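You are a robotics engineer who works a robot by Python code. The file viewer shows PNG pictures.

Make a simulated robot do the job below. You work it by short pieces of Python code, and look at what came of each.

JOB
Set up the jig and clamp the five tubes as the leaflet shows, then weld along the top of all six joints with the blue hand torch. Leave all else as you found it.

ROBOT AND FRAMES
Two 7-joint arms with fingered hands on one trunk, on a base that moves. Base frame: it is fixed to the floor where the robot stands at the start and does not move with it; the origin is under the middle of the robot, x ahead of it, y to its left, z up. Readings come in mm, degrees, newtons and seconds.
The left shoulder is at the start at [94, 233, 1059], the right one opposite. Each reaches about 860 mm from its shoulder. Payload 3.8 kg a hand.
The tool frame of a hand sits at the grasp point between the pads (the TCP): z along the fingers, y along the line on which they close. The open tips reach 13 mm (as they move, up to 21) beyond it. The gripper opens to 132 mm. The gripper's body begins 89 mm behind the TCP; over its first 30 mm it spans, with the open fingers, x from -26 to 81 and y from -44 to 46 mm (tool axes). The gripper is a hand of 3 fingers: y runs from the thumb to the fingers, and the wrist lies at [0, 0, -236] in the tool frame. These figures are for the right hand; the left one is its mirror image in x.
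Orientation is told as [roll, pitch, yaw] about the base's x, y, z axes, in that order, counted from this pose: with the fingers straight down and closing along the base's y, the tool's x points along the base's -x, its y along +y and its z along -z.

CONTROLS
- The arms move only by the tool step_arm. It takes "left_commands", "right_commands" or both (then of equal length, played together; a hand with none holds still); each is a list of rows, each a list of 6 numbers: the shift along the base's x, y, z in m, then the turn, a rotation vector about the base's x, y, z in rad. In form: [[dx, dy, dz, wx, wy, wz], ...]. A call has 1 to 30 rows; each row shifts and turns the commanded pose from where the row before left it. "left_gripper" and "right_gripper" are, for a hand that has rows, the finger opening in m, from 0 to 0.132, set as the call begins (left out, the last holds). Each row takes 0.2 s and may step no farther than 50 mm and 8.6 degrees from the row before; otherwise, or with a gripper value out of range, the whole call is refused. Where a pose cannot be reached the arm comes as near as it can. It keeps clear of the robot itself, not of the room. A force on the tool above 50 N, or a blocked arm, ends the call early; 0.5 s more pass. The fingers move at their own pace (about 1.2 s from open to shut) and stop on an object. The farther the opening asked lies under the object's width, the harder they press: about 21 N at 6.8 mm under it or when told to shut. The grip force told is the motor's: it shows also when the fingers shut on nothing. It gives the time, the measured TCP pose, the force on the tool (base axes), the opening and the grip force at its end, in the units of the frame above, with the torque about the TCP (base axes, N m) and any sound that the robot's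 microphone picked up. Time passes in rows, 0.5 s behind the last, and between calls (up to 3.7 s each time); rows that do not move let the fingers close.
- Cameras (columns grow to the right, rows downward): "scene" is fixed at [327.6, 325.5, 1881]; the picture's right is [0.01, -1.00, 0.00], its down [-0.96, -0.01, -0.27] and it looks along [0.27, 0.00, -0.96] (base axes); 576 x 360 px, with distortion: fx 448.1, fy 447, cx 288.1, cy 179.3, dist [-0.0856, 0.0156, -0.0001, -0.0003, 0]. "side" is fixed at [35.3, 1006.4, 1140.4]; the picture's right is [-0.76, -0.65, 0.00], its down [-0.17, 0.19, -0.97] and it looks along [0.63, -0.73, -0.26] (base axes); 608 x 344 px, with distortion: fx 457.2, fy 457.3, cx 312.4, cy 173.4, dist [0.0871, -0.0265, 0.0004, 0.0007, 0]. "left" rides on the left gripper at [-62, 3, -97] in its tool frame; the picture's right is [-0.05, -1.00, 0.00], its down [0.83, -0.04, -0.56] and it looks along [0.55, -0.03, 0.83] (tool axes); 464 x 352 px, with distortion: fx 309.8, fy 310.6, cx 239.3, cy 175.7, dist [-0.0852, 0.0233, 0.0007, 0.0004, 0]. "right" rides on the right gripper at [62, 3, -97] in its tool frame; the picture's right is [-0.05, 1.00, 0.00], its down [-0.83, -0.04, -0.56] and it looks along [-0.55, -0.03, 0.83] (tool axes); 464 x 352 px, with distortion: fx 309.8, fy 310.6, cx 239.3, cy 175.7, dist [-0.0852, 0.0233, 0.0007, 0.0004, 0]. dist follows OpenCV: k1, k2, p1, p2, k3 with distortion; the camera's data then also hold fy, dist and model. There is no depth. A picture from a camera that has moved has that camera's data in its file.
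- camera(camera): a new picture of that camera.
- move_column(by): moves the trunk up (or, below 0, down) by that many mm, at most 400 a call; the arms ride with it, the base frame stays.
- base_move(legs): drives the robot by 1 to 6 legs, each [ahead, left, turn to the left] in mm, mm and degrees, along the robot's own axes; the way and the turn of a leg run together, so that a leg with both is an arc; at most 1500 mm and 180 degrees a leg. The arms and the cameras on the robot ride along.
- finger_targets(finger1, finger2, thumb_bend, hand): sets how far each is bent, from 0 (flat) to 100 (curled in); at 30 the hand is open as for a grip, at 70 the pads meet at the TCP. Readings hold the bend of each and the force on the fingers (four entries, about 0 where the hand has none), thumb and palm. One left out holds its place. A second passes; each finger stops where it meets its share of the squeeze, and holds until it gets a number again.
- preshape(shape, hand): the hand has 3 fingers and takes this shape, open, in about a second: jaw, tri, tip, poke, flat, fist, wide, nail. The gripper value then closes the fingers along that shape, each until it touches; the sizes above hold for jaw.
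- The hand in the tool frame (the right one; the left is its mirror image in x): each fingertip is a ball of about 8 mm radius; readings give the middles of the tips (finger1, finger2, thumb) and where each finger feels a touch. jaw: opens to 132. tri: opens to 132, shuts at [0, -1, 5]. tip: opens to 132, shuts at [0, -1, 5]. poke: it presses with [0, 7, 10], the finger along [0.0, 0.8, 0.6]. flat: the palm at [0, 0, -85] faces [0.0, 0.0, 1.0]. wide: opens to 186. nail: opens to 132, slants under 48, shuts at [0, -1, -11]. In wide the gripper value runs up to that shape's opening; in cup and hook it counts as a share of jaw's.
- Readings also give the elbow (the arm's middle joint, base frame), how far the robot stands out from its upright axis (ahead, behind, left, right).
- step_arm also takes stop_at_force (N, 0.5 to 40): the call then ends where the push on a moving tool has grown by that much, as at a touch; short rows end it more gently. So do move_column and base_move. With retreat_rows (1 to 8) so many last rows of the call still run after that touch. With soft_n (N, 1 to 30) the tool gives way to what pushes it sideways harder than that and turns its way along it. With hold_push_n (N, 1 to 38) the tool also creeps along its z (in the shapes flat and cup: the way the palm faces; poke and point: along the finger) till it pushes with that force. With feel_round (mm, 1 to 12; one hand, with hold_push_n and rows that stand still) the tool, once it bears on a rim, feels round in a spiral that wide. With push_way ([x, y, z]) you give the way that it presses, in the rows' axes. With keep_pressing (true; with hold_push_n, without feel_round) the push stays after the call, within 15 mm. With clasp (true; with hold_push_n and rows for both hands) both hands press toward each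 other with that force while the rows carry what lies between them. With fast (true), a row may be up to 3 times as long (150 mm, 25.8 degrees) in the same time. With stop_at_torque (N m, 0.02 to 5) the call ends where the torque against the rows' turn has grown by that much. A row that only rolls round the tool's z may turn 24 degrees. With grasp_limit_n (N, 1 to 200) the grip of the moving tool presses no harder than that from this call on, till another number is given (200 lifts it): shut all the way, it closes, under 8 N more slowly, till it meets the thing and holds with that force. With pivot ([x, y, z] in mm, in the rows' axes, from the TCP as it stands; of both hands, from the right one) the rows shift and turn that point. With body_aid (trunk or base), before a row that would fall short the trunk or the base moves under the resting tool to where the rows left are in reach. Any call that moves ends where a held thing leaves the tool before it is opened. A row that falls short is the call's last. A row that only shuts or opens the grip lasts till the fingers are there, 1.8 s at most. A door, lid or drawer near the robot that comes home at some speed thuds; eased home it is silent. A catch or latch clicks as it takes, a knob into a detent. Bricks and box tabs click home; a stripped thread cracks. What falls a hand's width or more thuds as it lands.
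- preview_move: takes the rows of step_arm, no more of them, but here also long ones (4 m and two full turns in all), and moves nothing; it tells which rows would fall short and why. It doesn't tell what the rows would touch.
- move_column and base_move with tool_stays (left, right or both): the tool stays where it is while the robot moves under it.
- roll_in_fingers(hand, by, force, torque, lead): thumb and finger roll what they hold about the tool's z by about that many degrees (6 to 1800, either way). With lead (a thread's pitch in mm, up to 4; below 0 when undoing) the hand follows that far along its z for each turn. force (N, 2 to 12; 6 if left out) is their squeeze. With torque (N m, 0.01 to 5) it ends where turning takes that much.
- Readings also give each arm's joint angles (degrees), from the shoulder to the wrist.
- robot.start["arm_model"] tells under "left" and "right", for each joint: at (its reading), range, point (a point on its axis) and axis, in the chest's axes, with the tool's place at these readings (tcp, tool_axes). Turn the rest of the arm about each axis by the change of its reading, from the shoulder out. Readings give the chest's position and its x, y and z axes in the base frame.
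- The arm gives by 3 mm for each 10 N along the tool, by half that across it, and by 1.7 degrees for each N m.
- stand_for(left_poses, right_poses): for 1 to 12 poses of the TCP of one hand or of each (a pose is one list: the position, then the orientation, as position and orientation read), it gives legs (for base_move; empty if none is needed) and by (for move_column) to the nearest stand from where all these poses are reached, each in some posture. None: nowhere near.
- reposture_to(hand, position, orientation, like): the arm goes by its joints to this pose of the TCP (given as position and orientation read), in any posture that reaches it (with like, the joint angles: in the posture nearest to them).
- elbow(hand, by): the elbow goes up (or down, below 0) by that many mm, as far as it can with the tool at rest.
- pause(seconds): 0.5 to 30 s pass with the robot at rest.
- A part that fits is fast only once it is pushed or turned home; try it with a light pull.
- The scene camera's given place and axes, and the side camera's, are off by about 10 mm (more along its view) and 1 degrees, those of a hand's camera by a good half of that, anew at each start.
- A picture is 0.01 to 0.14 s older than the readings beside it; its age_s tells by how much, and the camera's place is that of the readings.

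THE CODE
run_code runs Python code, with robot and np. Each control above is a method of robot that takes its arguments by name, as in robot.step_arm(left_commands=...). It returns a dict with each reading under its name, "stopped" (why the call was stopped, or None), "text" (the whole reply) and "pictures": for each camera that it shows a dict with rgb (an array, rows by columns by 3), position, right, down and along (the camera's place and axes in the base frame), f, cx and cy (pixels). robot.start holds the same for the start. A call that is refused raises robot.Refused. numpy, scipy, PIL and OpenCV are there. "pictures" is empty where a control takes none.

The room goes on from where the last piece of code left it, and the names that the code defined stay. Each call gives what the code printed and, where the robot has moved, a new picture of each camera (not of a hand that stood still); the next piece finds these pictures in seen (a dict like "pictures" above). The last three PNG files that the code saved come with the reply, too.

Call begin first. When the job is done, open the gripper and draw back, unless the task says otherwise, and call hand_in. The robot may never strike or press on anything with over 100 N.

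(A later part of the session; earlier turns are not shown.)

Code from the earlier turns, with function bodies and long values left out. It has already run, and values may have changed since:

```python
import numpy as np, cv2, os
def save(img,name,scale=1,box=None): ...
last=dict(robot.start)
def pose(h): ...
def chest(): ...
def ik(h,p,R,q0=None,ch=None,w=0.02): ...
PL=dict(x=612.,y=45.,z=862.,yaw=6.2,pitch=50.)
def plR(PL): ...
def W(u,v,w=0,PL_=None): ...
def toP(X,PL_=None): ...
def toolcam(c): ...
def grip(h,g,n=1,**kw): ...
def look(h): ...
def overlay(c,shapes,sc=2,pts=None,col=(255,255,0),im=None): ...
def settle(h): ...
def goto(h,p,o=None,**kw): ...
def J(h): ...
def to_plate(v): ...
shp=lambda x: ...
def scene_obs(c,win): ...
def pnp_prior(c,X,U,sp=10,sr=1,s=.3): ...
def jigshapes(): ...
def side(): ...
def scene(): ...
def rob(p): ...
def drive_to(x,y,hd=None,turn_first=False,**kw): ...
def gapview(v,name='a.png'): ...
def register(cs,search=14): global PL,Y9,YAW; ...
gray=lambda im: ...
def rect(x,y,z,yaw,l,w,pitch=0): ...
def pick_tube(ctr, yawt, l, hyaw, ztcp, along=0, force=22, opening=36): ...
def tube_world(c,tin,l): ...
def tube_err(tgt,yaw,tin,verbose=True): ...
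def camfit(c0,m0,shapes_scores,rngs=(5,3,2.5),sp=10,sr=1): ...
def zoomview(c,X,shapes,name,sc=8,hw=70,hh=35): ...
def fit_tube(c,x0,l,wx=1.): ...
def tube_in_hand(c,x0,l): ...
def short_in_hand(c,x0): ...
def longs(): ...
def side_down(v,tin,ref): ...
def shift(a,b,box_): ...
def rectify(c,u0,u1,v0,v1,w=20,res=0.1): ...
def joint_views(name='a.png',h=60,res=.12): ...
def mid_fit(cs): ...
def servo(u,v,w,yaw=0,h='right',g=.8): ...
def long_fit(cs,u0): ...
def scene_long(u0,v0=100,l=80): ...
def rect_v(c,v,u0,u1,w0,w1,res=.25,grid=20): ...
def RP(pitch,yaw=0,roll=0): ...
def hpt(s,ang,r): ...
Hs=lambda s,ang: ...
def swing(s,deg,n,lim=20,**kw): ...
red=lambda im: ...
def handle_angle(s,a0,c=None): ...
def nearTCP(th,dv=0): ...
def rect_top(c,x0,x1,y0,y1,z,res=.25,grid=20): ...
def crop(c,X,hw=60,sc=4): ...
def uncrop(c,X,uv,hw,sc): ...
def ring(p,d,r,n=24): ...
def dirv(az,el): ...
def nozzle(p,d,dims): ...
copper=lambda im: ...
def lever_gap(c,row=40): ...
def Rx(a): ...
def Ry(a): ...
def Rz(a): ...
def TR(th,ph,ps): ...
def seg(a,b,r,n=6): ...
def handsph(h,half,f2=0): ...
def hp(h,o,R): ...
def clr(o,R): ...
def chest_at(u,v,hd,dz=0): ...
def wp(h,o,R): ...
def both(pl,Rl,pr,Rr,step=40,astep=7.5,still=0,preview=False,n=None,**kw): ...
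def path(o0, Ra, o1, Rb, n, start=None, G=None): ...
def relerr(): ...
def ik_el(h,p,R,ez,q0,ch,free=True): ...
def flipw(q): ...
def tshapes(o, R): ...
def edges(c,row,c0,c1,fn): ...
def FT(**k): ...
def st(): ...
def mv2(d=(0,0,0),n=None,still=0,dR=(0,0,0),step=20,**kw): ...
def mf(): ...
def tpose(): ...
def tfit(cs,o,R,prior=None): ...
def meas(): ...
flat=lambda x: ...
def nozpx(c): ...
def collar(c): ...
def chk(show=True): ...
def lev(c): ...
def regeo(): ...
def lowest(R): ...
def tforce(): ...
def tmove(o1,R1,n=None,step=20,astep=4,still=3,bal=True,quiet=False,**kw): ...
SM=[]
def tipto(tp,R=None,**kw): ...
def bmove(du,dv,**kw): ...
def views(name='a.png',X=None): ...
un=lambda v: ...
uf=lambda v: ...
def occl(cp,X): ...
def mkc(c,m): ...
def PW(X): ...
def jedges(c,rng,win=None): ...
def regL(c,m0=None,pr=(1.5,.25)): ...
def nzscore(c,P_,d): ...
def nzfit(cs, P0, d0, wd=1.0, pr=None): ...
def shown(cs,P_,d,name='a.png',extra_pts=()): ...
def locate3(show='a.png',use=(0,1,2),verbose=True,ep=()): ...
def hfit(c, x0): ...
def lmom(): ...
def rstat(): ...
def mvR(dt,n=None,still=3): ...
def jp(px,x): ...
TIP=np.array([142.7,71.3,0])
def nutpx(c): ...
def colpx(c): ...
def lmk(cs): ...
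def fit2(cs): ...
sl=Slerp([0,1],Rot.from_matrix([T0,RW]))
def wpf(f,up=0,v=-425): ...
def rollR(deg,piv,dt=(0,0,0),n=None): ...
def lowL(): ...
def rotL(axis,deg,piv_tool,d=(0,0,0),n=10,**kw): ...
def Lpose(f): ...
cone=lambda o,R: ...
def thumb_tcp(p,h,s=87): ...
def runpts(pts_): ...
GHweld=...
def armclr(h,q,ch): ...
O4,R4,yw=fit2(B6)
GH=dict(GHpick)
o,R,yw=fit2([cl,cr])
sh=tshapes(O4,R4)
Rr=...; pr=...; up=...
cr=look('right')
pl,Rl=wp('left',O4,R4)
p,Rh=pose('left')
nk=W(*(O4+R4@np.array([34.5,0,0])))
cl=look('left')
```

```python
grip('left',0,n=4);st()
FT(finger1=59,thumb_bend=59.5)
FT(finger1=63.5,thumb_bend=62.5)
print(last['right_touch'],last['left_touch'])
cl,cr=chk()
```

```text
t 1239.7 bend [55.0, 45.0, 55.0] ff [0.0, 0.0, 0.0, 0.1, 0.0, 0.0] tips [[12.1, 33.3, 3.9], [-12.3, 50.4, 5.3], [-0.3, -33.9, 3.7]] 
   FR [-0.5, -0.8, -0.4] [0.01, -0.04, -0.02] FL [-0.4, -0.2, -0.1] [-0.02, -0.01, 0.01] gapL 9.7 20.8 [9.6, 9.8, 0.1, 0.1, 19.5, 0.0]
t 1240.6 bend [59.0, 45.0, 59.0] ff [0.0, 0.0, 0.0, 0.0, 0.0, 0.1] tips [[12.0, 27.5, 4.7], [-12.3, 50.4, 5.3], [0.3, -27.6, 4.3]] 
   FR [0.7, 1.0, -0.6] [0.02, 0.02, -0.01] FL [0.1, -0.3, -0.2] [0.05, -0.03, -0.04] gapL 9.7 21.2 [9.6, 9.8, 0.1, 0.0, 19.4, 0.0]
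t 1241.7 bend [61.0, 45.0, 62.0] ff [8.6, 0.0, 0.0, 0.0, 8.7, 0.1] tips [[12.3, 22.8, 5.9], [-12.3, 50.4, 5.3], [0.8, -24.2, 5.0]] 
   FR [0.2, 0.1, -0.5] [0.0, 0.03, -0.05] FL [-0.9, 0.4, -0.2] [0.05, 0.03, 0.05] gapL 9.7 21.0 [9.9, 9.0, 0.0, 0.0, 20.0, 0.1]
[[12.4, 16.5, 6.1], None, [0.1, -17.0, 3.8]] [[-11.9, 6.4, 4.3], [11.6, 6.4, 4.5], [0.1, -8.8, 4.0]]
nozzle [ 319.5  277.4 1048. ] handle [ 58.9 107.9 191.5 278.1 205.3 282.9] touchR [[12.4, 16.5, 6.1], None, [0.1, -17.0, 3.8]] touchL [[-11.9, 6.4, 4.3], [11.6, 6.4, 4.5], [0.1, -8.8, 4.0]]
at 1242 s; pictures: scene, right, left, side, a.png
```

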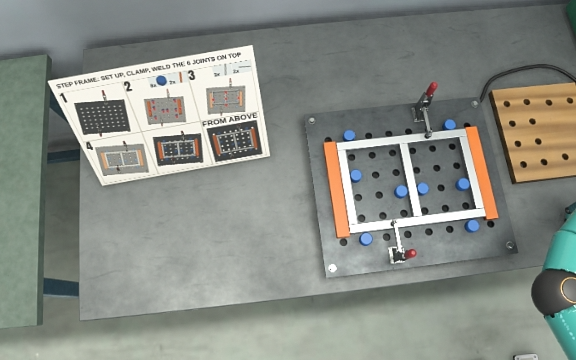

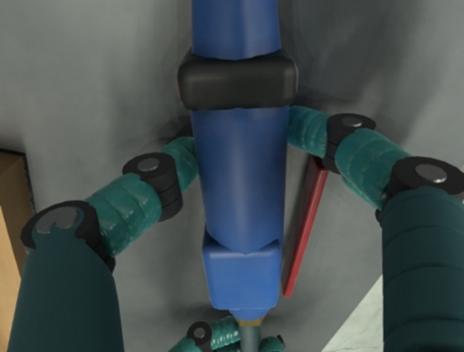

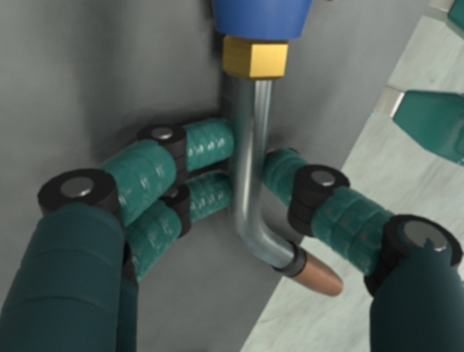

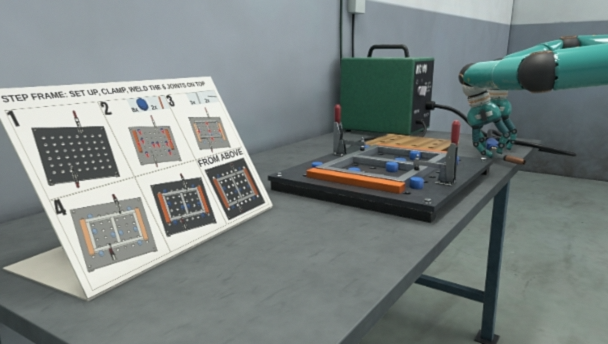

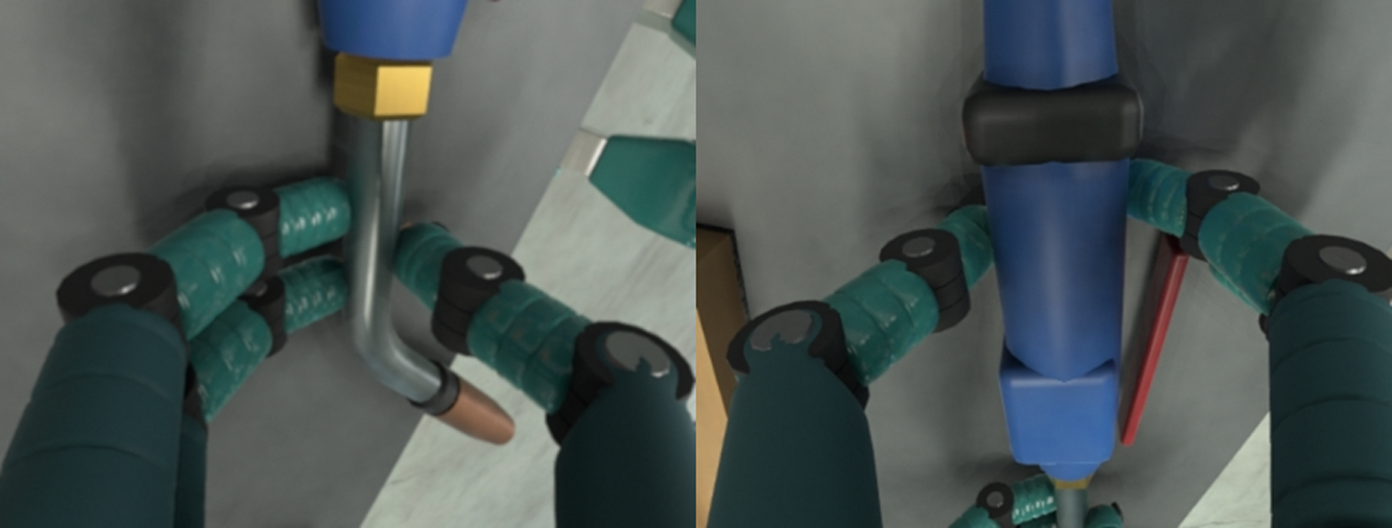

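```python
def setGH(o,R):
    for h in ('left','right'):
        p,Rh=pose(h);GH[h]=(R.T@(toP(p)-o),R.T@plR(PL).T@Rh)
GH=dict(GH);setGH(O4,R4);print(GH)
mv2([0,0,15],n=5,still=4)
rstat();st()
cl,cr=chk()
```

```text
{'left': (array([35.654, -1.324,  2.097]), array([[ 1.   , -0.004,  0.003],
       [-0.005, -0.94 ,  0.342],
       [ 0.002, -0.342, -0.94 ]])), 'right': (array([-104.227,    1.502,   -1.803]), array([[-1.   ,  0.002,  0.002],
       [ 0.002,  1.   ,  0.002],
       [-0.002,  0.002, -1.   ]]))}
FL [-2.   0.4 -2.7] FR [ 1.1  0.  -2.9] ML(tool) [ 0.01 -0.04  0.  ] ff [8.9, 0.0, 0.1, 0.1, 9.3] [10.0, 9.7, 0.0, 0.0, 18.9] gapL 9.7 touch [[11.1, 17.3, 5.5], None, [0.1, -16.7, 4.1]]
t 1243.6 bend [61.0, 45.0, 62.0] ff [8.9, 0.0, 0.1, 0.1, 9.3, 0.1] tips [[12.3, 22.8, 5.9], [-12.3, 50.4, 5.3], [0.1, -23.0, 5.4]] 
   FR [-1.0, 0.7, -3.2] [-0.02, 0.04, -0.08] FL [1.0, -2.3, -2.3] [-0.04, -0.01, 0.01] gapL 9.7 20.6 [10.0, 9.7, 0.0, 0.0, 18.9, 0.0]
nozzle [ 319.7  278.4 1050. ] handle [ 58.7 107.8 194.  280.3 205.7 283.8] touchR [[11.1, 17.3, 5.5], None, [0.1, -16.7, 4.1]] touchL [[-12.5, 7.8, 5.3], [10.9, 6.0, 5.3], [0.6, -7.3, 3.9]]
at 1244 s; pictures: scene, right, left, side, a.png
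```

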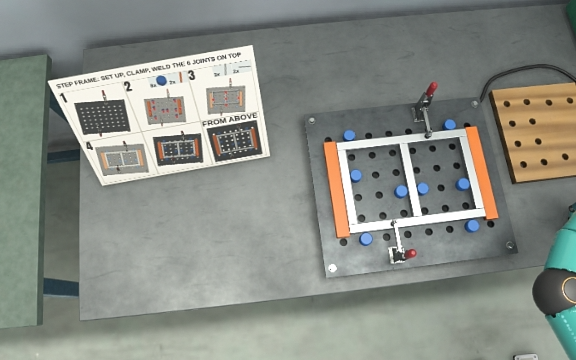

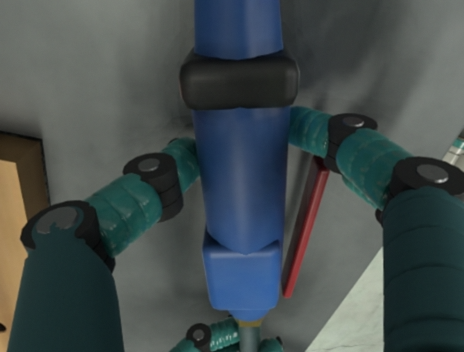

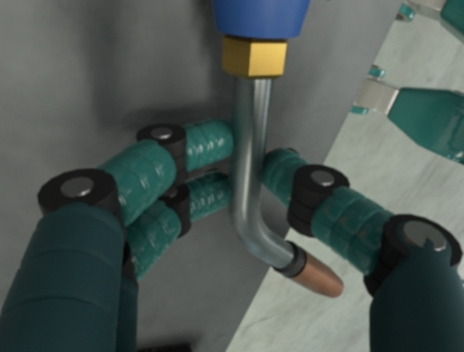

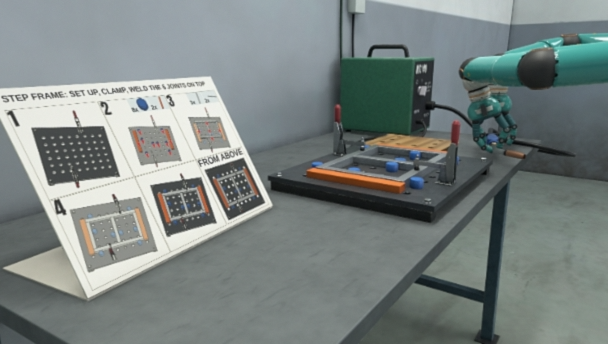

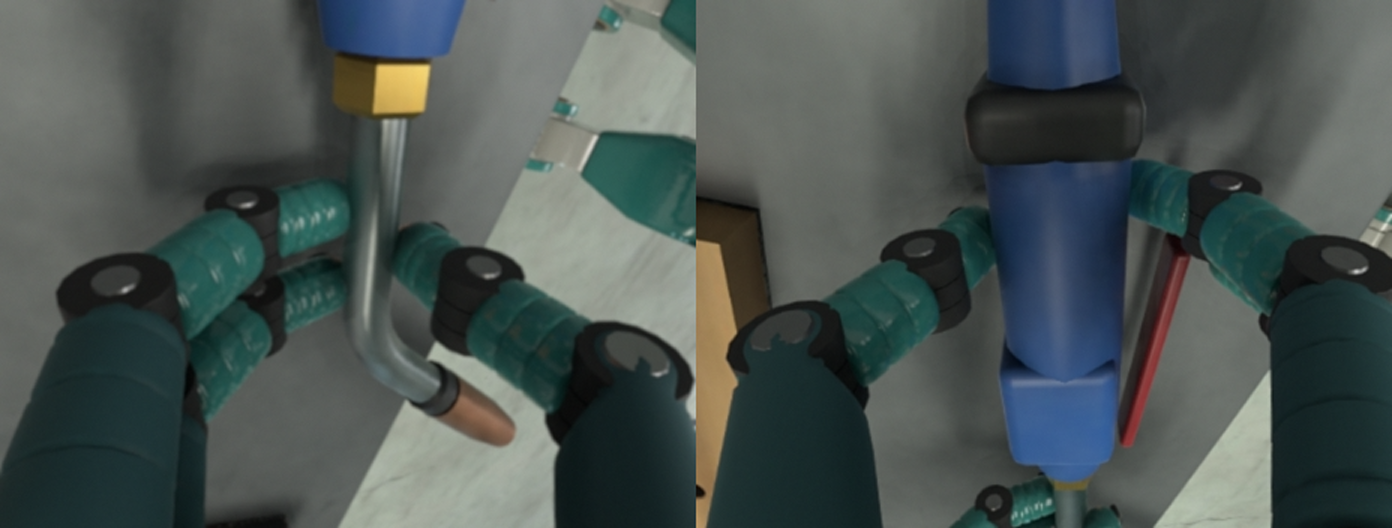

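```python
regeo()
print(sl(0).as_matrix(),sl(1).as_matrix(),TR(56,12,0))
for f in np.linspace(0,1,11):
    o,R=wpf(f);print(round(f,1),o.round(0),(o+R@TIP).round(0),clr(o,R),hp('left',o,R)[0].round(0),hp('right',o,R)[0].round(0))
print(robot.start['arm_model']['left'])
```

```text
[-105.166    0.303   -4.25 ]
[[ 0. -1.  0.]
 [ 1.  0.  0.]
 [ 0.  0.  1.]] [[-0.172 -0.116 -0.978]
 [ 0.559 -0.829  0.   ]
 [-0.811 -0.547  0.208]] [[-0.172 -0.116 -0.978]
 [ 0.559 -0.829  0.   ]
 [-0.811 -0.547  0.208]]
0.0 [-137. -425.   11.] [-208. -282.   11.] [335. 480. 324.] [-136. -389.   13.] [-137. -530.    6.]
0.1 [-132. -425.   16.] [-214. -289.   -3.] [334. 470. 330.] [-134. -389.   16.] [-124. -530.   19.]
0.2 [-128. -425.   33.] [-217. -298.   -5.] [330. 461. 338.] [-132. -390.   30.] [-112. -528.   45.]
0.3 [-124. -425.   50.] [-216. -309.   -7.] [328. 455. 347.] [-130. -390.   44.] [-101. -526.   71.]
0.4 [-119. -425.   67.] [-212. -321.   -9.] [328. 450. 357.] [-128. -392.   58.] [ -92. -522.   98.]
0.5 [-114. -425.   85.] [-205. -334.   -9.] [330. 448. 366.] [-124. -393.   73.] [ -84. -517.  125.]
0.6 [-110. -425.  102.] [-195. -348.   -9.] [333. 448. 367.] [-121. -395.   86.] [ -78. -512.  152.]
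0.7 [-106. -425.  116.] [-181. -362.   -9.] [336. 448. 367.] [-116. -397.   97.] [ -73. -505.  176.]
0.8 [-101. -425.  129.] [-165. -377.   -9.] [339. 448. 368.] [-111. -399.  106.] [ -70. -499.  197.]
0.9 [ -96. -425.  138.] [-146. -391.   -9.] [342. 448. 368.] [-106. -401.  113.] [ -69. -491.  215.]
1.0 [ -92. -425.  145.] [-125. -404.   -9.] [345. 447. 368.] [-100. -404.  118.] [ -70. -484.  230.]
{'at': [126.4, 67.97, -58.29, 91.9, -71.94, 115.16, -31.06], 'range': [[-66.0, 170.0], [-23.0, 147.0], [-147.0, 147.0], [2.0, 144.0], [-164.0, 164.0], [-115.0, 115.0], [-172.0, 172.0]], 'point': [[20.0, 173.9, 0.0], [36.4, 233.3, 31.1], [85.6, 294.2, 87.9], [207.0, 413.9, 238.7], [241.4, 357.9, 313.8], [282.2, 201.1, 435.0], [309.0, 201.1, 386.9]], 'axis': [[0.0, -0.9553, -0.2955], [-0.5934, -0.2379, 0.7689], [-0.5089, -0.6293, -0.5874], [0.8326, -0.1865, -0.5215], [-0.2017, 0.7749, -0.5991], [0.7486, 0.5164, 0.4159], [-0.486, 0.0005, 0.874]], 'slides': [False, False, False, False, False, False, False], 'tcp': [397.1, 201.0, 228.4], 'tool_axes': [[-0.874, -0.0005, -0.486], [-0.0002, 1.0, -0.0007], [0.486, -0.0005, -0.874]]}
at 1244 s; pictures: none, as the robot has not moved
```

```python
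def step_f(f,**kw):
    o,R=wpf(f);r=tmove(o,R,step=10,astep=3,**kw);print('   f',f,last['left_joint angles'],last['right_joint angles'],lmom());return r
for f in (0.1,0.25,0.4):
    r=step_f(f)
    cl,cr=chk(False)
    if r['stopped']:break
cl,cr=chk()
```

```text
o [-132.2 -424.7   15.1] tip [-213.8 -288.9   -4. ] rel [1.1 1.7 0.3] FL [-2.4  0.8 -2.2] FR [ 1.9 -0.4 -4.3] sum [ 0.5 -0.8 -6.4] None  [8.8, 0.0, 0.0, 0.0, 9.5] [9.5, 9.4, 0.0, 0.0, 19.1]
   f 0.1 [100.1, 45.2, -69.7, 75.5, 99.6, -93.7, 55.4] [113.4, 39.5, -86.2, 87.2, 89.1, -80.8, -111.8] [ 0.   -0.02 -0.01]
nozzle [ 319.5  277.4 1076. ] handle [ 58.2 107.3 193.6 279.4 206.3 283.8] touchR [[11.7, 16.6, 6.3], None, [-0.1, -17.1, 4.2]] touchL [[-12.4, 6.1, 4.1], [11.0, 5.5, 4.7], [-0.2, -8.5, 5.0]]
o [-126.4 -424.6   42.3] tip [-217.3 -302.4   -5.2] rel [ 1.1 -0.5  1.6] FL [-0.   0.4 -1.4] FR [ 0.8  1.8 -4.8] sum [-0.2 -0.6 -6.6] None  [9.5, 0.1, 0.0, 0.0, 7.9] [9.9, 9.4, 0.1, 0.0, 19.4]
   f 0.25 [97.8, 53.8, -65.8, 90.2, 95.5, -84.1, 66.2] [118.5, 39.5, -87.8, 92.0, 81.2, -82.7, -112.0] [ 0.02 -0.01 -0.02]
nozzle [ 320.2  278.1 1062. ] handle [ 57.9 107.  196.3 282.2 207.3 283.7] touchR [[12.1, 18.4, 6.0], None, [0.0, -15.6, 3.7]] touchL [[-11.6, 7.4, 4.4], [10.8, 5.7, 5.2], [0.1, -8.5, 3.8]]
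o [-118.1 -424.8   67.4] tip [-211.7 -320.3   -8.5] rel [ 1.3 -1.6  0.9] FL [ 1.6  0.1 -1. ] FR [ 0.2  3.4 -5.4] sum [-0.1 -0.6 -7.4] None  [10.0, 0.0, 0.1, 0.0, 6.8] [9.5, 10.0, 0.0, 0.0, 19.5]
   f 0.4 [94.5, 60.5, -63.3, 103.0, 86.9, -73.9, 78.6] [122.8, 38.7, -90.4, 95.6, 73.4, -83.7, -113.0] [ 0.02 -0.02  0.  ]
nozzle [ 319.   279.4 1087. ] handle [ 57.8 106.9 200.8 286.6 208.9 286.2] touchR [[11.8, 19.3, 6.0], None, [-0.9, -15.3, 3.1]] touchL [[-11.9, 6.9, 4.8], [11.4, 5.1, 4.5], [0.6, -7.9, 4.4]]
nozzle [ 319.1  279.5 1000. ] handle [ 57.8 106.8 200.9 286.6 209.  286.3] touchR [[11.8, 19.3, 6.0], None, [-0.9, -15.3, 3.1]] touchL [[-11.9, 6.9, 4.8], [11.4, 5.1, 4.5], [0.6, -7.9, 4.4]]
at 1249 s; pictures: scene, right, left, side, a.png
```

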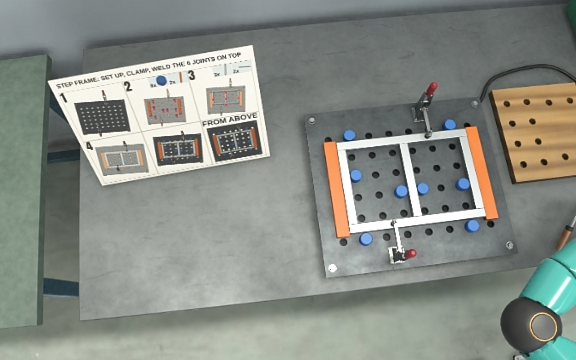

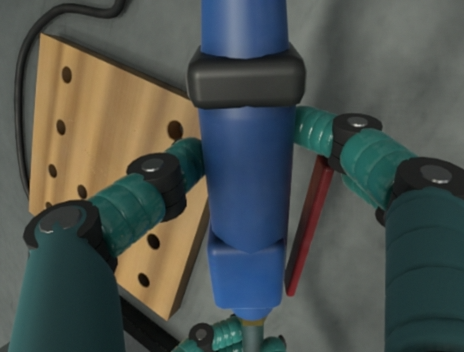

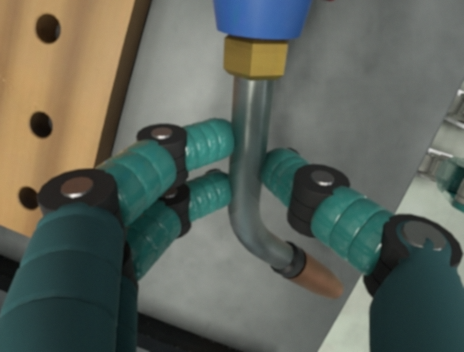

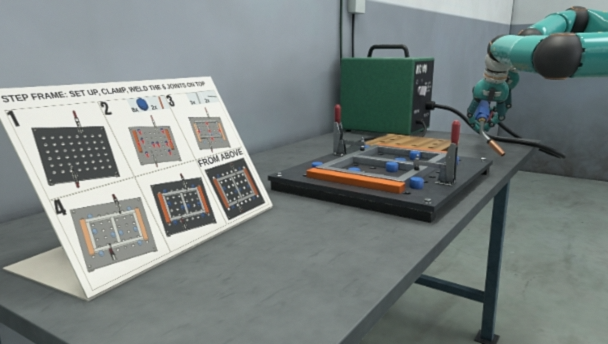

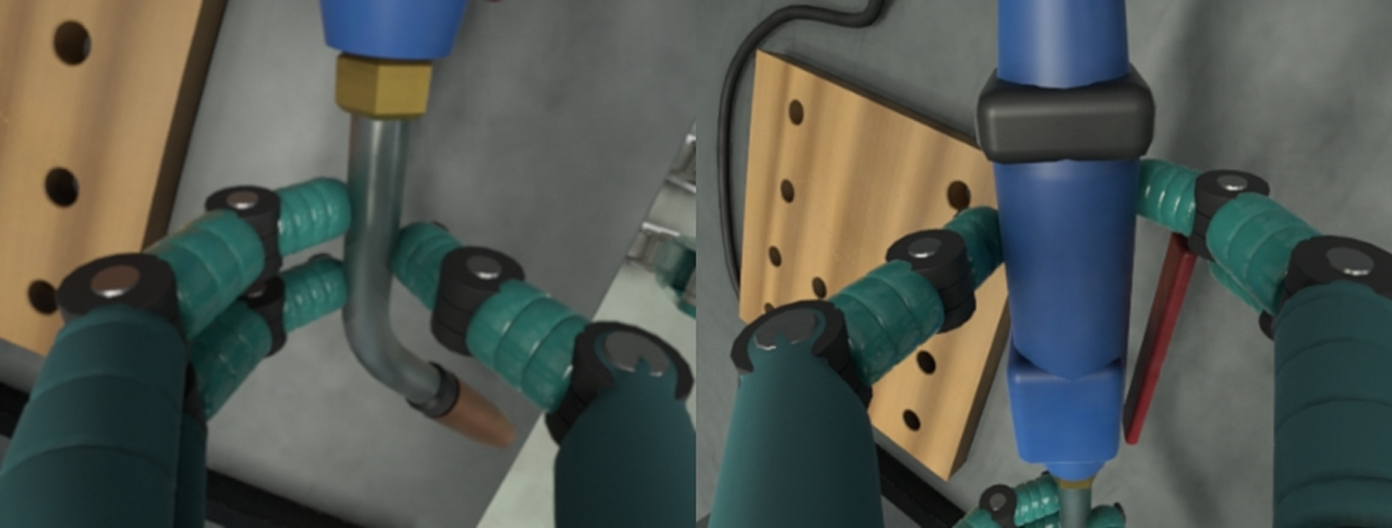

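```python
print(last['chest position'],last['robot x, y, heading'],[ (k,last[k]) for k in last if 'stand' in k or 'column' in k or 'trunk' in k])
print(toP([*last['robot x, y, heading'][:2],0]))
GHcur=dict(GH)
GHp={'left':GH['left'],'right':GHweld['right']}
def evalstand(sm,th,ph,ps,u,v,hd,dz=0,G=None,q0=None):
    global GH
    G0=GH;GH=G or GHp
    R=TR(th,ph,ps);o=np.array([*sm,21.5])-R@TIP;ch=chest_at(u,v,hd,dz);out={}
    for h,q in (('left',[90,70,-60,100,70,-60,140]),('right',[125,38,-95,100,55,-85,-115])):
        p,Rh=wp(h,o,R);qq,e,mg,el=ik(h,p,Rh,q,ch);c,elb=armclr(h,qq,ch);out[h]=(qq.round(0),round(e,1),round(mg),round(c),elb.round(0))
    cc=np.min([clr(o+[0,dv,0],R) for dv in(-10,0,10)],0);GH=G0
    return out,cc,o
for sm in SM:
    for ps in(-30,-45,-55):
        print(sm,ps,[tuple(evalstand(sm,54,ph,ps,-500,300,-30)[1]) for ph in (12,)])
```

```text
[44.3, -528.1, 1121.8] [15.6, -532.7, 7.5] [('trunk travel left (down, up)', [-416.0, 65.0]), ('stands out', [615.0, 280.0, 486.0, 332.0])]
[-671.592 -499.781 -857.763]
(np.float64(-89.6), np.float64(149.0)) -30 [(np.float64(56.0), np.float64(78.0), np.float64(63.0))]
(np.float64(-89.6), np.float64(149.0)) -45 [(np.float64(66.0), np.float64(69.0), np.float64(62.0))]
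(np.float64(-89.6), np.float64(149.0)) -55 [(np.float64(71.0), np.float64(66.0), np.float64(61.0))]
(np.float64(-88.89999999999999), np.float64(-0.6500000000000012)) -30 [(np.float64(13.0), np.float64(129.0), np.float64(35.0))]
(np.float64(-88.89999999999999), np.float64(-0.6500000000000012)) -45 [(np.float64(21.0), np.float64(122.0), np.float64(36.0))]
(np.float64(-88.89999999999999), np.float64(-0.6500000000000012)) -55 [(np.float64(28.0), np.float64(119.0), np.float64(36.0))]
(np.float64(-88.19999999999999), np.float64(-149.1)) -30 [(np.float64(60.0), np.float64(199.0), np.float64(171.0))]
(np.float64(-88.19999999999999), np.float64(-149.1)) -45 [(np.float64(44.0), np.float64(174.0), np.float64(173.0))]
(np.float64(-88.19999999999999), np.float64(-149.1)) -55 [(np.float64(48.0), np.float64(160.0), np.float64(175.0))]
(np.float64(89.25), np.float64(149.85)) -30 [(np.float64(154.0), np.float64(125.0), np.float64(143.0))]
(np.float64(89.25), np.float64(149.85)) -45 [(np.float64(159.0), np.float64(148.0), np.float64(151.0))]
(np.float64(89.25), np.float64(149.85)) -55 [(np.float64(163.0), np.float64(166.0), np.float64(157.0))]
(np.float64(90.1), np.float64(-0.05000000000000071)) -30 [(np.float64(49.0), np.float64(116.0), np.float64(33.0))]
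(np.float64(90.1), np.float64(-0.05000000000000071)) -45 [(np.float64(46.0), np.float64(137.0), np.float64(31.0))]
(np.float64(90.1), np.float64(-0.05000000000000071)) -55 [(np.float64(46.0), np.float64(146.0), np.float64(29.0))]
(np.float64(90.6), np.float64(-148.85000000000002)) -30 [(np.float64(54.0), np.float64(194.0), np.float64(60.0))]
(np.float64(90.6), np.float64(-148.85000000000002)) -45 [(np.float64(53.0), np.float64(197.0), np.float64(62.0))]
(np.float64(90.6), np.float64(-148.85000000000002)) -55 [(np.float64(55.0), np.float64(195.0), np.float64(63.0))]
at 1249 s; pictures: none, as the robot has not moved
```

```python
for i,sm in enumerate(SM):
    print('seam',i,np.round(sm))
    for ps,hd in((-45,-30),(-45,-40),(-45,-20)):
        R=TR(54,12,ps);o=np.array([*sm,21.5])-R@TIP
        for dist,lat in((590,0),(650,0),(700,0),(650,80),(650,-80)):
            b=o+Rz(hd)@np.array([-dist,lat,0])
            if b[0]>-470: continue
            out,cc,_=evalstand(sm,54,12,ps,b[0],b[1],hd,dz=0)
            print('  ',ps,hd,dist,lat,b[:2].round(0),'L',out['left'][0].astype(int).tolist(),out['left'][1:4],int(out['left'][4][2]),'R',out['right'][0].astype(int).tolist(),out['right'][1:4],int(out['right'][4][2]))
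```

```text
oat64(0.0), 21, 151) 411
seam 1 [-89.  -1.]
   -45 -30 590 0 [-595.  253.] L [69, 47, -38, 123, 28, -64, 105] (np.float64(0.0), 21, 45) 129 R [143, 37, -107, 104, 53, -95, -116] (np.float64(0.0), 20, 119) 453
   -45 -30 650 0 [-647.  283.] L [74, 46, -40, 109, 32, -56, 100] (np.float64(0.0), 35, 45) 144 R [137, 36, -104, 91, 48, -89, -125] (np.float64(0.0), 26, 119) 423
   -45 -30 700 0 [-691.  308.] L [80, 46, -45, 97, 37, -48, 97] (np.float64(0.0), 47, 45) 171 R [132, 33, -102, 78, 45, -83, -132] (np.float64(0.0), 32, 119) 399
   -45 -30 650 80 [-607.  352.] L [81, 36, -47, 103, 25, -60, 106] (np.float64(0.0), 41, 45) 149 R [134, 49, -103, 101, 42, -88, -127] (np.float64(0.0), 27, 119) 418
   -45 -30 650 -80 [-687.  213.] L [70, 61, -40, 112, 41, -46, 98] (np.float64(0.0), 32, 45) 179 R [138, 22, -104, 76, 52, -89, -127] (np.float64(0.0), 26, 119) 412
   -45 -40 590 0 [-536.  337.] L [70, 41, -40, 125, 17, -78, 112] (np.float64(0.0), 19, 45) 115 R [137, 44, -101, 109, 43, -90, -123] (np.float64(0.0), 25, 119) 434
   -45 -40 650 0 [-582.  376.] L [74, 40, -41, 112, 20, -69, 109] (np.float64(0.0), 32, 45) 131 R [133, 42, -100, 96, 40, -82, -130] (np.float64(0.0), 33, 119) 411
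   -45 -40 700 0 [-621.  408.] L [79, 40, -43, 100, 23, -61, 107] (np.float64(0.0), 44, 45) 150 R [131, 38, -100, 83, 40, -75, -135] (np.float64(0.0), 37, 119) 396
   -45 -40 650 80 [-531.  437.] L [82, 31, -48, 104, 15, -72, 115] (np.float64(0.0), 40, 45) 143 R [130, 55, -99, 105, 36, -79, -132] (np.float64(0.0), 36, 119) 405
   -45 -40 650 -80 [-634.  314.] L [70, 56, -39, 116, 28, -60, 110] (np.float64(0.0), 28, 45) 159 R [135, 28, -100, 83, 44, -83, -130] (np.float64(0.0), 32, 119) 407
   -45 -20 590 0 [-639.  159.] L [71, 54, -41, 118, 42, -49, 96] (np.float64(0.0), 26, 45) 158 R [147, 30, -112, 97, 63, -98, -111] (np.float64(0.0), 17, 119) 466
   -45 -20 650 0 [-695.  180.] L [78, 53, -46, 105, 48, -41, 89] (np.float64(0.0), 39, 45) 181 R [140, 29, -109, 84, 57, -94, -120] (np.float64(0.0), 21, 119) 433
   -45 -20 700 0 [-742.  197.] L [84, 50, -50, 92, 57, -35, 80] (np.float64(0.0), 52, 45) 196 R [135, 26, -106, 70, 52, -89, -129] (np.float64(0.0), 26, 119) 401
   -45 -20 650 80 [-668.  255.] L [82, 41, -48, 100, 39, -47, 95] (np.float64(0.0), 44, 45) 167 R [138, 43, -109, 96, 51, -94, -121] (np.float64(0.0), 21, 119) 435
   -45 -20 650 -80 [-722.  105.] L [75, 66, -47, 106, 62, -32, 80] (np.float64(0.0), 38, 45) 211 R [140, 15, -108, 67, 61, -94, -125] (np.float64(0.0), 21, 119) 411
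seam 2 [ -88. -149.]
   -45 -30 590 0 [-595.  104.] L [69, 47, -38, 123, 28, -64, 105] (np.float64(0.0), 21, 4) 129 R [143, 37, -107, 104, 53, -95, -116] (np.float64(0.0), 20, 190) 453
   -45 -30 650 0 [-647.  134.] L [74, 46, -40, 109, 32, -56, 100] (np.float64(0.0), 35, 3) 144 R [137, 36, -104, 91, 48, -89, -125] (np.float64(0.0), 26, 190) 423
   -45 -30 700 0 [-690.  159.] L [80, 46, -45, 97, 37, -48, 97] (np.float64(0.0), 47, 8) 171 R [132, 33, -102, 78, 45, -83, -132] (np.float64(0.0), 32, 190) 399
   -45 -30 650 80 [-607.  204.] L [81, 36, -47, 103, 25, -60, 106] (np.float64(0.0), 41, 8) 149 R [134, 49, -103, 101, 42, -88, -127] (np.float64(0.0), 27, 190) 418
   -45 -30 650 -80 [-687.   65.] L [70, 61, -40, 112, 41, -46, 98] (np.float64(0.0), 32, 10) 179 R [138, 22, -104, 76, 52, -89, -127] (np.float64(0.0), 26, 190) 412
   -45 -40 590 0 [-536.  188.] L [70, 41, -40, 125, 17, -78, 112] (np.float64(0.0), 19, 14) 115 R [137, 44, -101, 109, 43, -90, -123] (np.float64(0.0), 25, 190) 434
   -45 -40 650 0 [-582.  227.] L [74, 40, -41, 112, 20, -69, 109] (np.float64(0.0), 32, 9) 131 R [133, 42, -100, 96, 40, -82, -130] (np.float64(0.0), 33, 190) 411
   -45 -40 700 0 [-620.  259.] L [79, 40, -43, 100, 23, -61, 107] (np.float64(0.0), 44, 9) 150 R [131, 38, -100, 83, 40, -75, -135] (np.float64(0.0), 37, 190) 396
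   -45 -40 650 80 [-530.  288.] L [82, 31, -48, 104, 15, -72, 115] (np.float64(0.0), 40, 18) 143 R [130, 55, -99, 105, 36, -79, -132] (np.float64(0.0), 36, 190) 405
   -45 -40 650 -80 [-633.  166.] L [70, 56, -39, 116, 28, -60, 110] (np.float64(0.0), 28, 12) 159 R [135, 28, -100, 83, 44, -83, -130] (np.float64(0.0), 32, 190) 407
   -45 -20 590 0 [-638.   11.] L [71, 54, -41, 118, 42, -49, 96] (np.float64(0.0), 26, 4) 159 R [147, 30, -112, 97, 63, -98, -111] (np.float64(0.0), 17, 190) 466
   -45 -20 650 0 [-694.   32.] L [78, 53, -46, 105, 48, -41, 89] (np.float64(0.0), 39, 9) 181 R [140, 29, -109, 84, 57, -94, -120] (np.float64(0.0), 21, 190) 433
   -45 -20 700 0 [-741.   49.] L [84, 50, -50, 92, 57, -35, 80] (np.float64(0.0), 52, 13) 196 R [135, 26, -106, 70, 52, -89, -129] (np.float64(0.0), 26, 190) 401
   -45 -20 650 80 [-667.  107.] L [82, 41, -48, 100, 39, -47, 95] (np.float64(0.0), 44, 6) 167 R [138, 43, -109, 96, 51, -94, -121] (np.float64(0.0), 21, 190) 435
   -45 -20 650 -80 [-722.  -44.] L [75, 66, -47, 106, 62, -32, 80] (np.float64(0.0), 38, 18) 211 R [140, 15, -108, 67, 61, -94, -125] (np.float64(0.0), 21, 190) 411
seam 3 [ 89. 150.]
   -45 -30 700 0 [-512.  458.] L [80, 46, -45, 97, 37, -48, 97] (np.float64(0.0), 47, 233) 171 R [132, 33, -102, 78, 45, -83, -132] (np.float64(0.0), 32, 167) 399
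   -45 -30 650 -80 [-509.  364.] L [70, 61, -40, 112, 41, -46, 98] (np.float64(0.0), 32, 233) 179 R [138, 22, -104, 76, 52, -89, -127] (np.float64(0.0), 26, 171) 412
   -45 -20 650 0 [-517.  331.] L [78, 53, -46, 105, 48, -41, 89] (np.float64(0.0), 39, 233) 181 R [140, 29, -109, 84, 57, -94, -120] (np.float64(0.0), 21, 180) 433
   -45 -20 700 0 [-564.  348.] L [84, 50, -50, 92, 57, -35, 80] (np.float64(0.0), 52, 233) 196 R [135, 26, -106, 70, 52, -89, -129] (np.float64(0.0), 26, 166) 401
   -45 -20 650 80 [-490.  406.] L [82, 41, -48, 100, 39, -47, 95] (np.float64(0.0), 44, 233) 167 R [138, 43, -109, 96, 51, -94, -121] (np.float64(0.0), 21, 180) 435
   -45 -20 650 -80 [-544.  255.] L [75, 66, -47, 106, 62, -32, 80] (np.float64(0.0), 38, 233) 211 R [140, 15, -108, 67, 61, -94, -125] (np.float64(0.0), 21, 170) 411
seam 4 [90. -0.]
   -45 -30 700 0 [-512.  308.] L [80, 46, -45, 97, 37, -48, 97] (np.float64(0.0), 47, 150) 171 R [132, 33, -102, 78, 45, -83, -132] (np.float64(0.0), 32, 163) 399
   -45 -30 650 -80 [-508.  214.] L [70, 61, -40, 112, 41, -46, 98] (np.float64(0.0), 32, 150) 179 R [138, 22, -104, 76, 52, -89, -127] (np.float64(0.0), 26, 172) 412
   -45 -20 650 0 [-516.  181.] L [78, 53, -46, 105, 48, -41, 89] (np.float64(0.0), 39, 150) 181 R [140, 29, -109, 84, 57, -94, -120] (np.float64(0.0), 21, 177) 433
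   -45 -20 700 0 [-563.  198.] L [84, 50, -50, 92, 57, -35, 80] (np.float64(0.0), 52, 150) 196 R [135, 26, -106, 70, 52, -89, -129] (np.float64(0.0), 26, 169) 401
   -45 -20 650 80 [-489.  256.] L [82, 41, -48, 100, 39, -47, 95] (np.float64(0.0), 44, 150) 167 R [138, 43, -109, 96, 51, -94, -121] (np.float64(0.0), 21, 177) 435
   -45 -20 650 -80 [-543.  105.] L [75, 66, -47, 106, 62, -32, 80] (np.float64(0.0), 38, 150) 211 R [140, 15, -108, 67, 61, -94, -125] (np.float64(0.0), 21, 174) 411
seam 5 [  91. -149.]
   -45 -30 700 0 [-511.  159.] L [80, 46, -45, 97, 37, -48, 97] (np.float64(0.0), 47, 111) 171 R [132, 33, -102, 78, 45, -83, -132] (np.float64(0.0), 32, 205) 399
   -45 -30 650 -80 [-508.   65.] L [70, 61, -40, 112, 41, -46, 98] (np.float64(0.0), 32, 111) 179 R [138, 22, -104, 76, 52, -89, -127] (np.float64(0.0), 26, 205) 412
   -45 -20 650 0 [-516.   32.] L [78, 53, -46, 105, 48, -41, 89] (np.float64(0.0), 39, 111) 181 R [140, 29, -109, 84, 57, -94, -120] (np.float64(0.0), 21, 205) 433
   -45 -20 700 0 [-563.   49.] L [84, 50, -50, 92, 57, -35, 80] (np.float64(0.0), 52, 110) 196 R [135, 26, -106, 70, 52, -89, -129] (np.float64(0.0), 26, 205) 401
   -45 -20 650 80 [-488.  107.] L [82, 41, -48, 100, 39, -47, 95] (np.float64(0.0), 44, 111) 167 R [138, 43, -109, 96, 51, -94, -121] (np.float64(0.0), 21, 205) 435
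   -45 -20 650 -80 [-543.  -43.] L [75, 66, -47, 106, 62, -32, 80] (np.float64(0.0), 38, 111) 211 R [140, 15, -108, 67, 61, -94, -125] (np.float64(0.0), 21, 205) 411
at 1249 s; pictures: none, as the robot has not moved
```

```python
for f in (0.55,0.7,0.85):
    r=step_f(f)
    cl,cr=chk(False);print(lev(cr),toP(last['left_elbow']).round(0))
    if r['stopped']:break
cl,cr=chk()
```

```text
o [-112.4 -424.4   93.4] tip [-200.9 -340.9   -9.7] rel [ 2.2 -1.7  2.9] FL [ 1.4  0.1 -1.1] FR [ 2.   3.3 -3.2] sum [-0.4  0.3 -6.4] None  [9.8, 0.0, 0.0, 0.0, 6.9] [9.7, 9.7, 0.0, 0.0, 19.6]
   f 0.55 [91.3, 65.5, -60.9, 114.1, 74.5, -66.1, 93.5] [127.4, 38.4, -92.9, 100.8, 64.3, -85.7, -113.4] [-0.01  0.04 -0.04]
nozzle [ 318.8  277.4 1095. ] handle [ 58.7 107.7 199.7 285.4 210.3 287.1] touchR [[11.5, 19.6, 5.6], None, [0.1, -14.9, 3.0]] touchL [[-11.6, 6.7, 5.4], [10.6, 6.2, 5.1], [-0.2, -8.8, 4.5]]
(np.int64(310), np.int64(329)) [-356.  -53.  263.]
o [-105.8 -425.7  116.6] tip [-181.4 -362.8   -9. ] rel [ 0.4 -2.3  1.2] FL [ 0.4  0.3 -1. ] FR [ 3.5  4.  -1.9] sum [-0.9 -0.3 -6.4] None  [10.0, 0.1, 0.0, 0.0, 6.9] [10.1, 9.5, 0.1, 0.0, 19.7]
   f 0.7 [89.8, 68.7, -60.0, 123.2, 58.3, -62.3, 109.9] [133.2, 38.7, -96.6, 106.0, 56.1, -86.6, -114.0] [ 0.02 -0.02 -0.01]
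nozzle [ 320.  278. 1098.] handle [ 59.4 108.4 199.9 285.7 210.6 288.8] touchR [[12.4, 19.1, 5.9], None, [-0.1, -15.4, 3.4]] touchL [[-12.5, 7.5, 5.0], [11.0, 6.1, 4.5], [-0.8, -8.2, 3.5]]
(np.int64(293), np.int64(330)) [-364.  -36.  256.]
o [ -99.2 -424.4  132.7] tip [-156.  -383.6  -10.7] rel [ 0.9 -1.2  0.6] FL [ 1.9  0.7 -0.3] FR [ 3.   3.8 -1.6] sum [-0.8 -0.4 -6.9] None  [9.8, 0.1, 0.0, 0.1, 7.1] [10.3, 9.3, 0.0, 0.0, 19.6]
   f 0.85 [83.5, 67.2, -57.7, 129.5, 36.7, -64.5, 125.6] [136.0, 38.5, -100.4, 110.7, 45.1, -87.4, -114.9] [ 0.01 -0.02 -0.06]
nozzle [ 320.2  279.5 1044. ] handle [ 60.1 109.4 200.  285.7 210.9 289.4] touchR [[11.6, 19.2, 5.6], None, [-0.5, -15.8, 3.1]] touchL [[-11.8, 7.0, 5.6], [11.5, 6.3, 4.9], [-0.1, -8.0, 3.7]]
(np.int64(292), np.int64(344)) [-368.  -30.  229.]
nozzle [ 320.2  279.4 1048. ] handle [ 60.1 109.3 200.  285.8 210.9 289.4] touchR [[11.6, 19.2, 5.6], None, [-0.5, -15.8, 3.1]] touchL [[-11.8, 7.0, 5.6], [11.5, 6.3, 4.9], [-0.1, -8.0, 3.7]]
at 1254 s; pictures: scene, right, left, side, a.png
```

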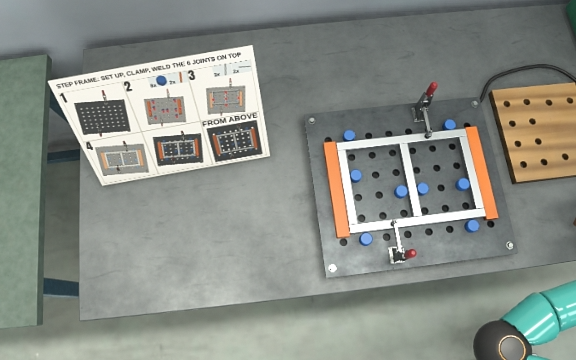

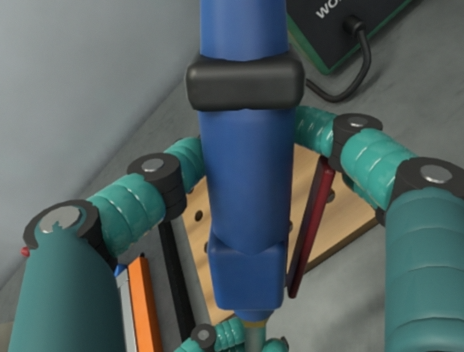

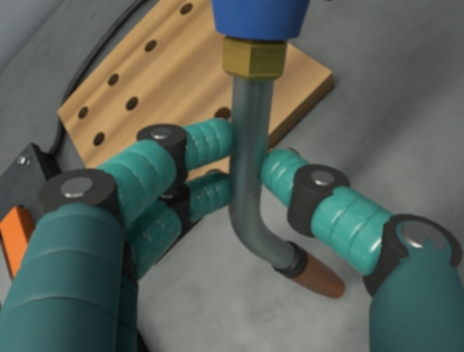

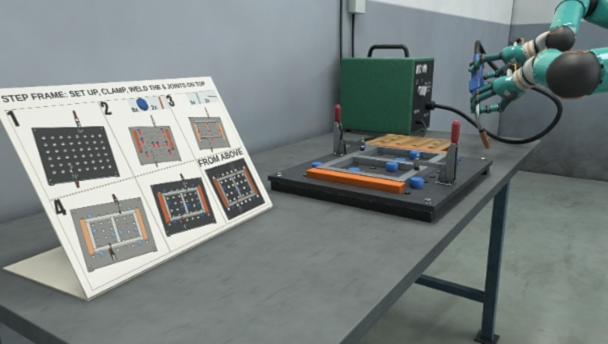

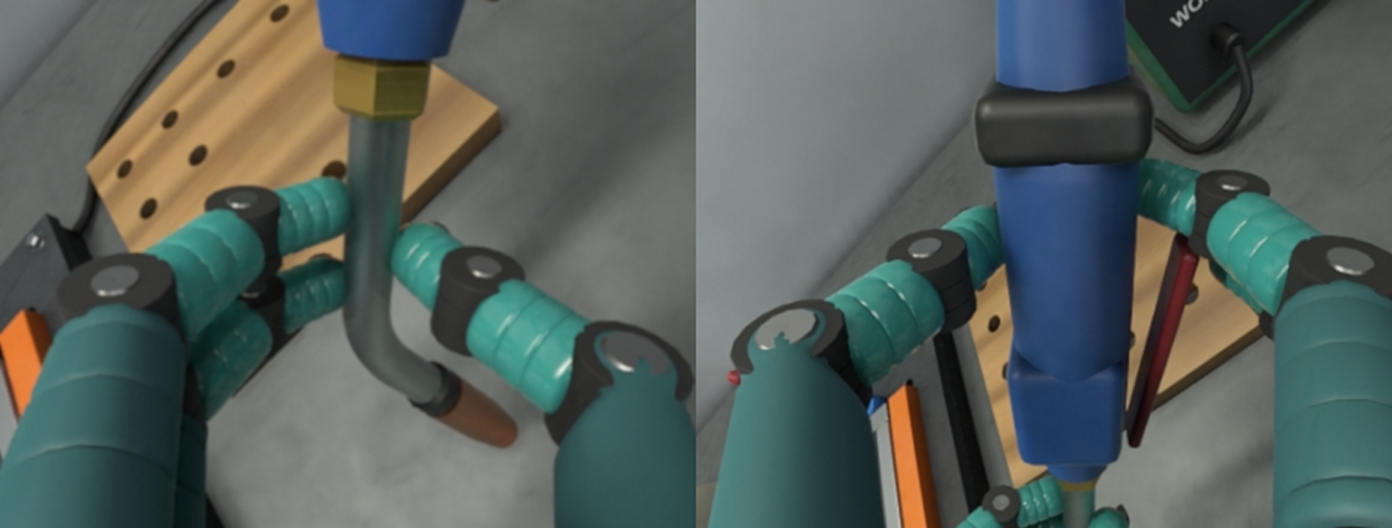

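```python
def prevT(o1,R1,n=8):
    o0,Ra=tpose();rw=path(o0,Ra,np.array(o1,float),R1,n)
    t=robot.preview_move(left_commands=rw['left'],right_commands=rw['right'])['text'];print(t[:600])
def arms():
    ch=chest();a=[armclr(h,last[h+'_joint angles'],ch) for h in('left','right')]
    print('   qL',last['left_joint angles'],'qR',last['right_joint angles'],'armclr',[round(x[0]) for x in a],'elbows',toP(last['left_elbow']).round(0),toP(last['right_elbow']).round(0),'clr',clr(*tpose()))
R1=TR(52,16,-10);o1=np.array([-70,-440,200.]);prevT(o1,R1)
tmove(o1,R1,step=12,astep=2.5);arms();cl,cr=chk(False)
R1=TR(54,12,-22);o1=np.array([-30,-460,240.]);prevT(o1,R1)
tmove(o1,R1,step=12,astep=2.5);arms();cl,cr=chk()
```

```text
every row is in reach
left fingertips at the last pose, as now bent (base frame): [[611.0, -377.0, 1045.0], [606.0, -363.0, 1026.0], [594.0, -387.0, 1025.0]]
right fingertips at the last pose, as now bent (base frame): [[632.0, -491.0, 1131.0], [620.0, -496.0, 1098.0], [636.0, -449.0, 1149.0]]
o [ -69.1 -440.   200.5] tip [-106.6 -401.    50.4] rel [ 0.7 -2.6  1.5] FL [ 1.7  0.3 -0.3] FR [ 3.5  3.9 -1. ] sum [-0.6 -0.1 -6.9] None  [9.6, 0.0, 0.1, 0.1, 6.9] [10.1, 9.4, 0.0, 0.0, 19.8]
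   qL [88.6, 67.0, -56.1, 123.6, 40.0, -57.7, 119.8] qR [140.5, 39.2, -100.1, 106.9, 45.6, -90.7, -118.8] armclr [174, 507] elbows [-359.  -43.  254.] [-317. -746.  441.] clr [350. 482. 370.]
nozzle [ 319.1  278.5 1057. ] handle [ 60.8 110.1 200.7 286.8 210.7 289.1] touchR [[11.8, 19.7, 5.6], None, [-0.5, -14.9, 3.0]] touchL [[-12.4, 7.2, 5.3], [11.6, 5.8, 4.2], [0.0, -8.0, 4.3]]
every row is in reach
left fingertips at the last pose, as now bent (base frame): [[657.0, -394.0, 1084.0], [657.0, -380.0, 1064.0], [641.0, -402.0, 1063.0]]
right fingertips at the last pose, as now bent (base frame): [[649.0, -506.0, 1175.0], [638.0, -510.0, 1142.0], [661.0, -464.0, 1192.0]]
o [ -30.  -459.6  239.4] tip [ -50.3 -422.7   85.6] rel [-0.1 -3.2  2.4] FL [ 1.9  0.1 -0.3] FR [ 3.1  4.3 -0.9] sum [-0.3 -0.5 -6.8] None  [9.8, 0.0, 0.0, 0.0, 6.6] [9.6, 9.8, 0.0, 0.0, 19.1]
   qL [92.1, 66.3, -57.0, 109.6, 54.6, -38.3, 99.8] qR [143.1, 34.2, -100.7, 94.9, 49.3, -97.3, -122.8] armclr [178, 499] elbows [-354.  -47.  266.] [-322. -717.  452.] clr [332. 490. 374.]
nozzle [ 301.6  299.9 6702. ] handle [ 62.9 112.2 200.9 287.3 211.8 290.4] touchR [[12.0, 19.2, 4.1], None, [0.1, -14.1, 2.3]] touchL [[-12.5, 5.7, 4.8], [10.4, 6.0, 5.4], [0.2, -7.5, 4.4]]
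at 1258 s; pictures: scene, right, left, side, a.png
```

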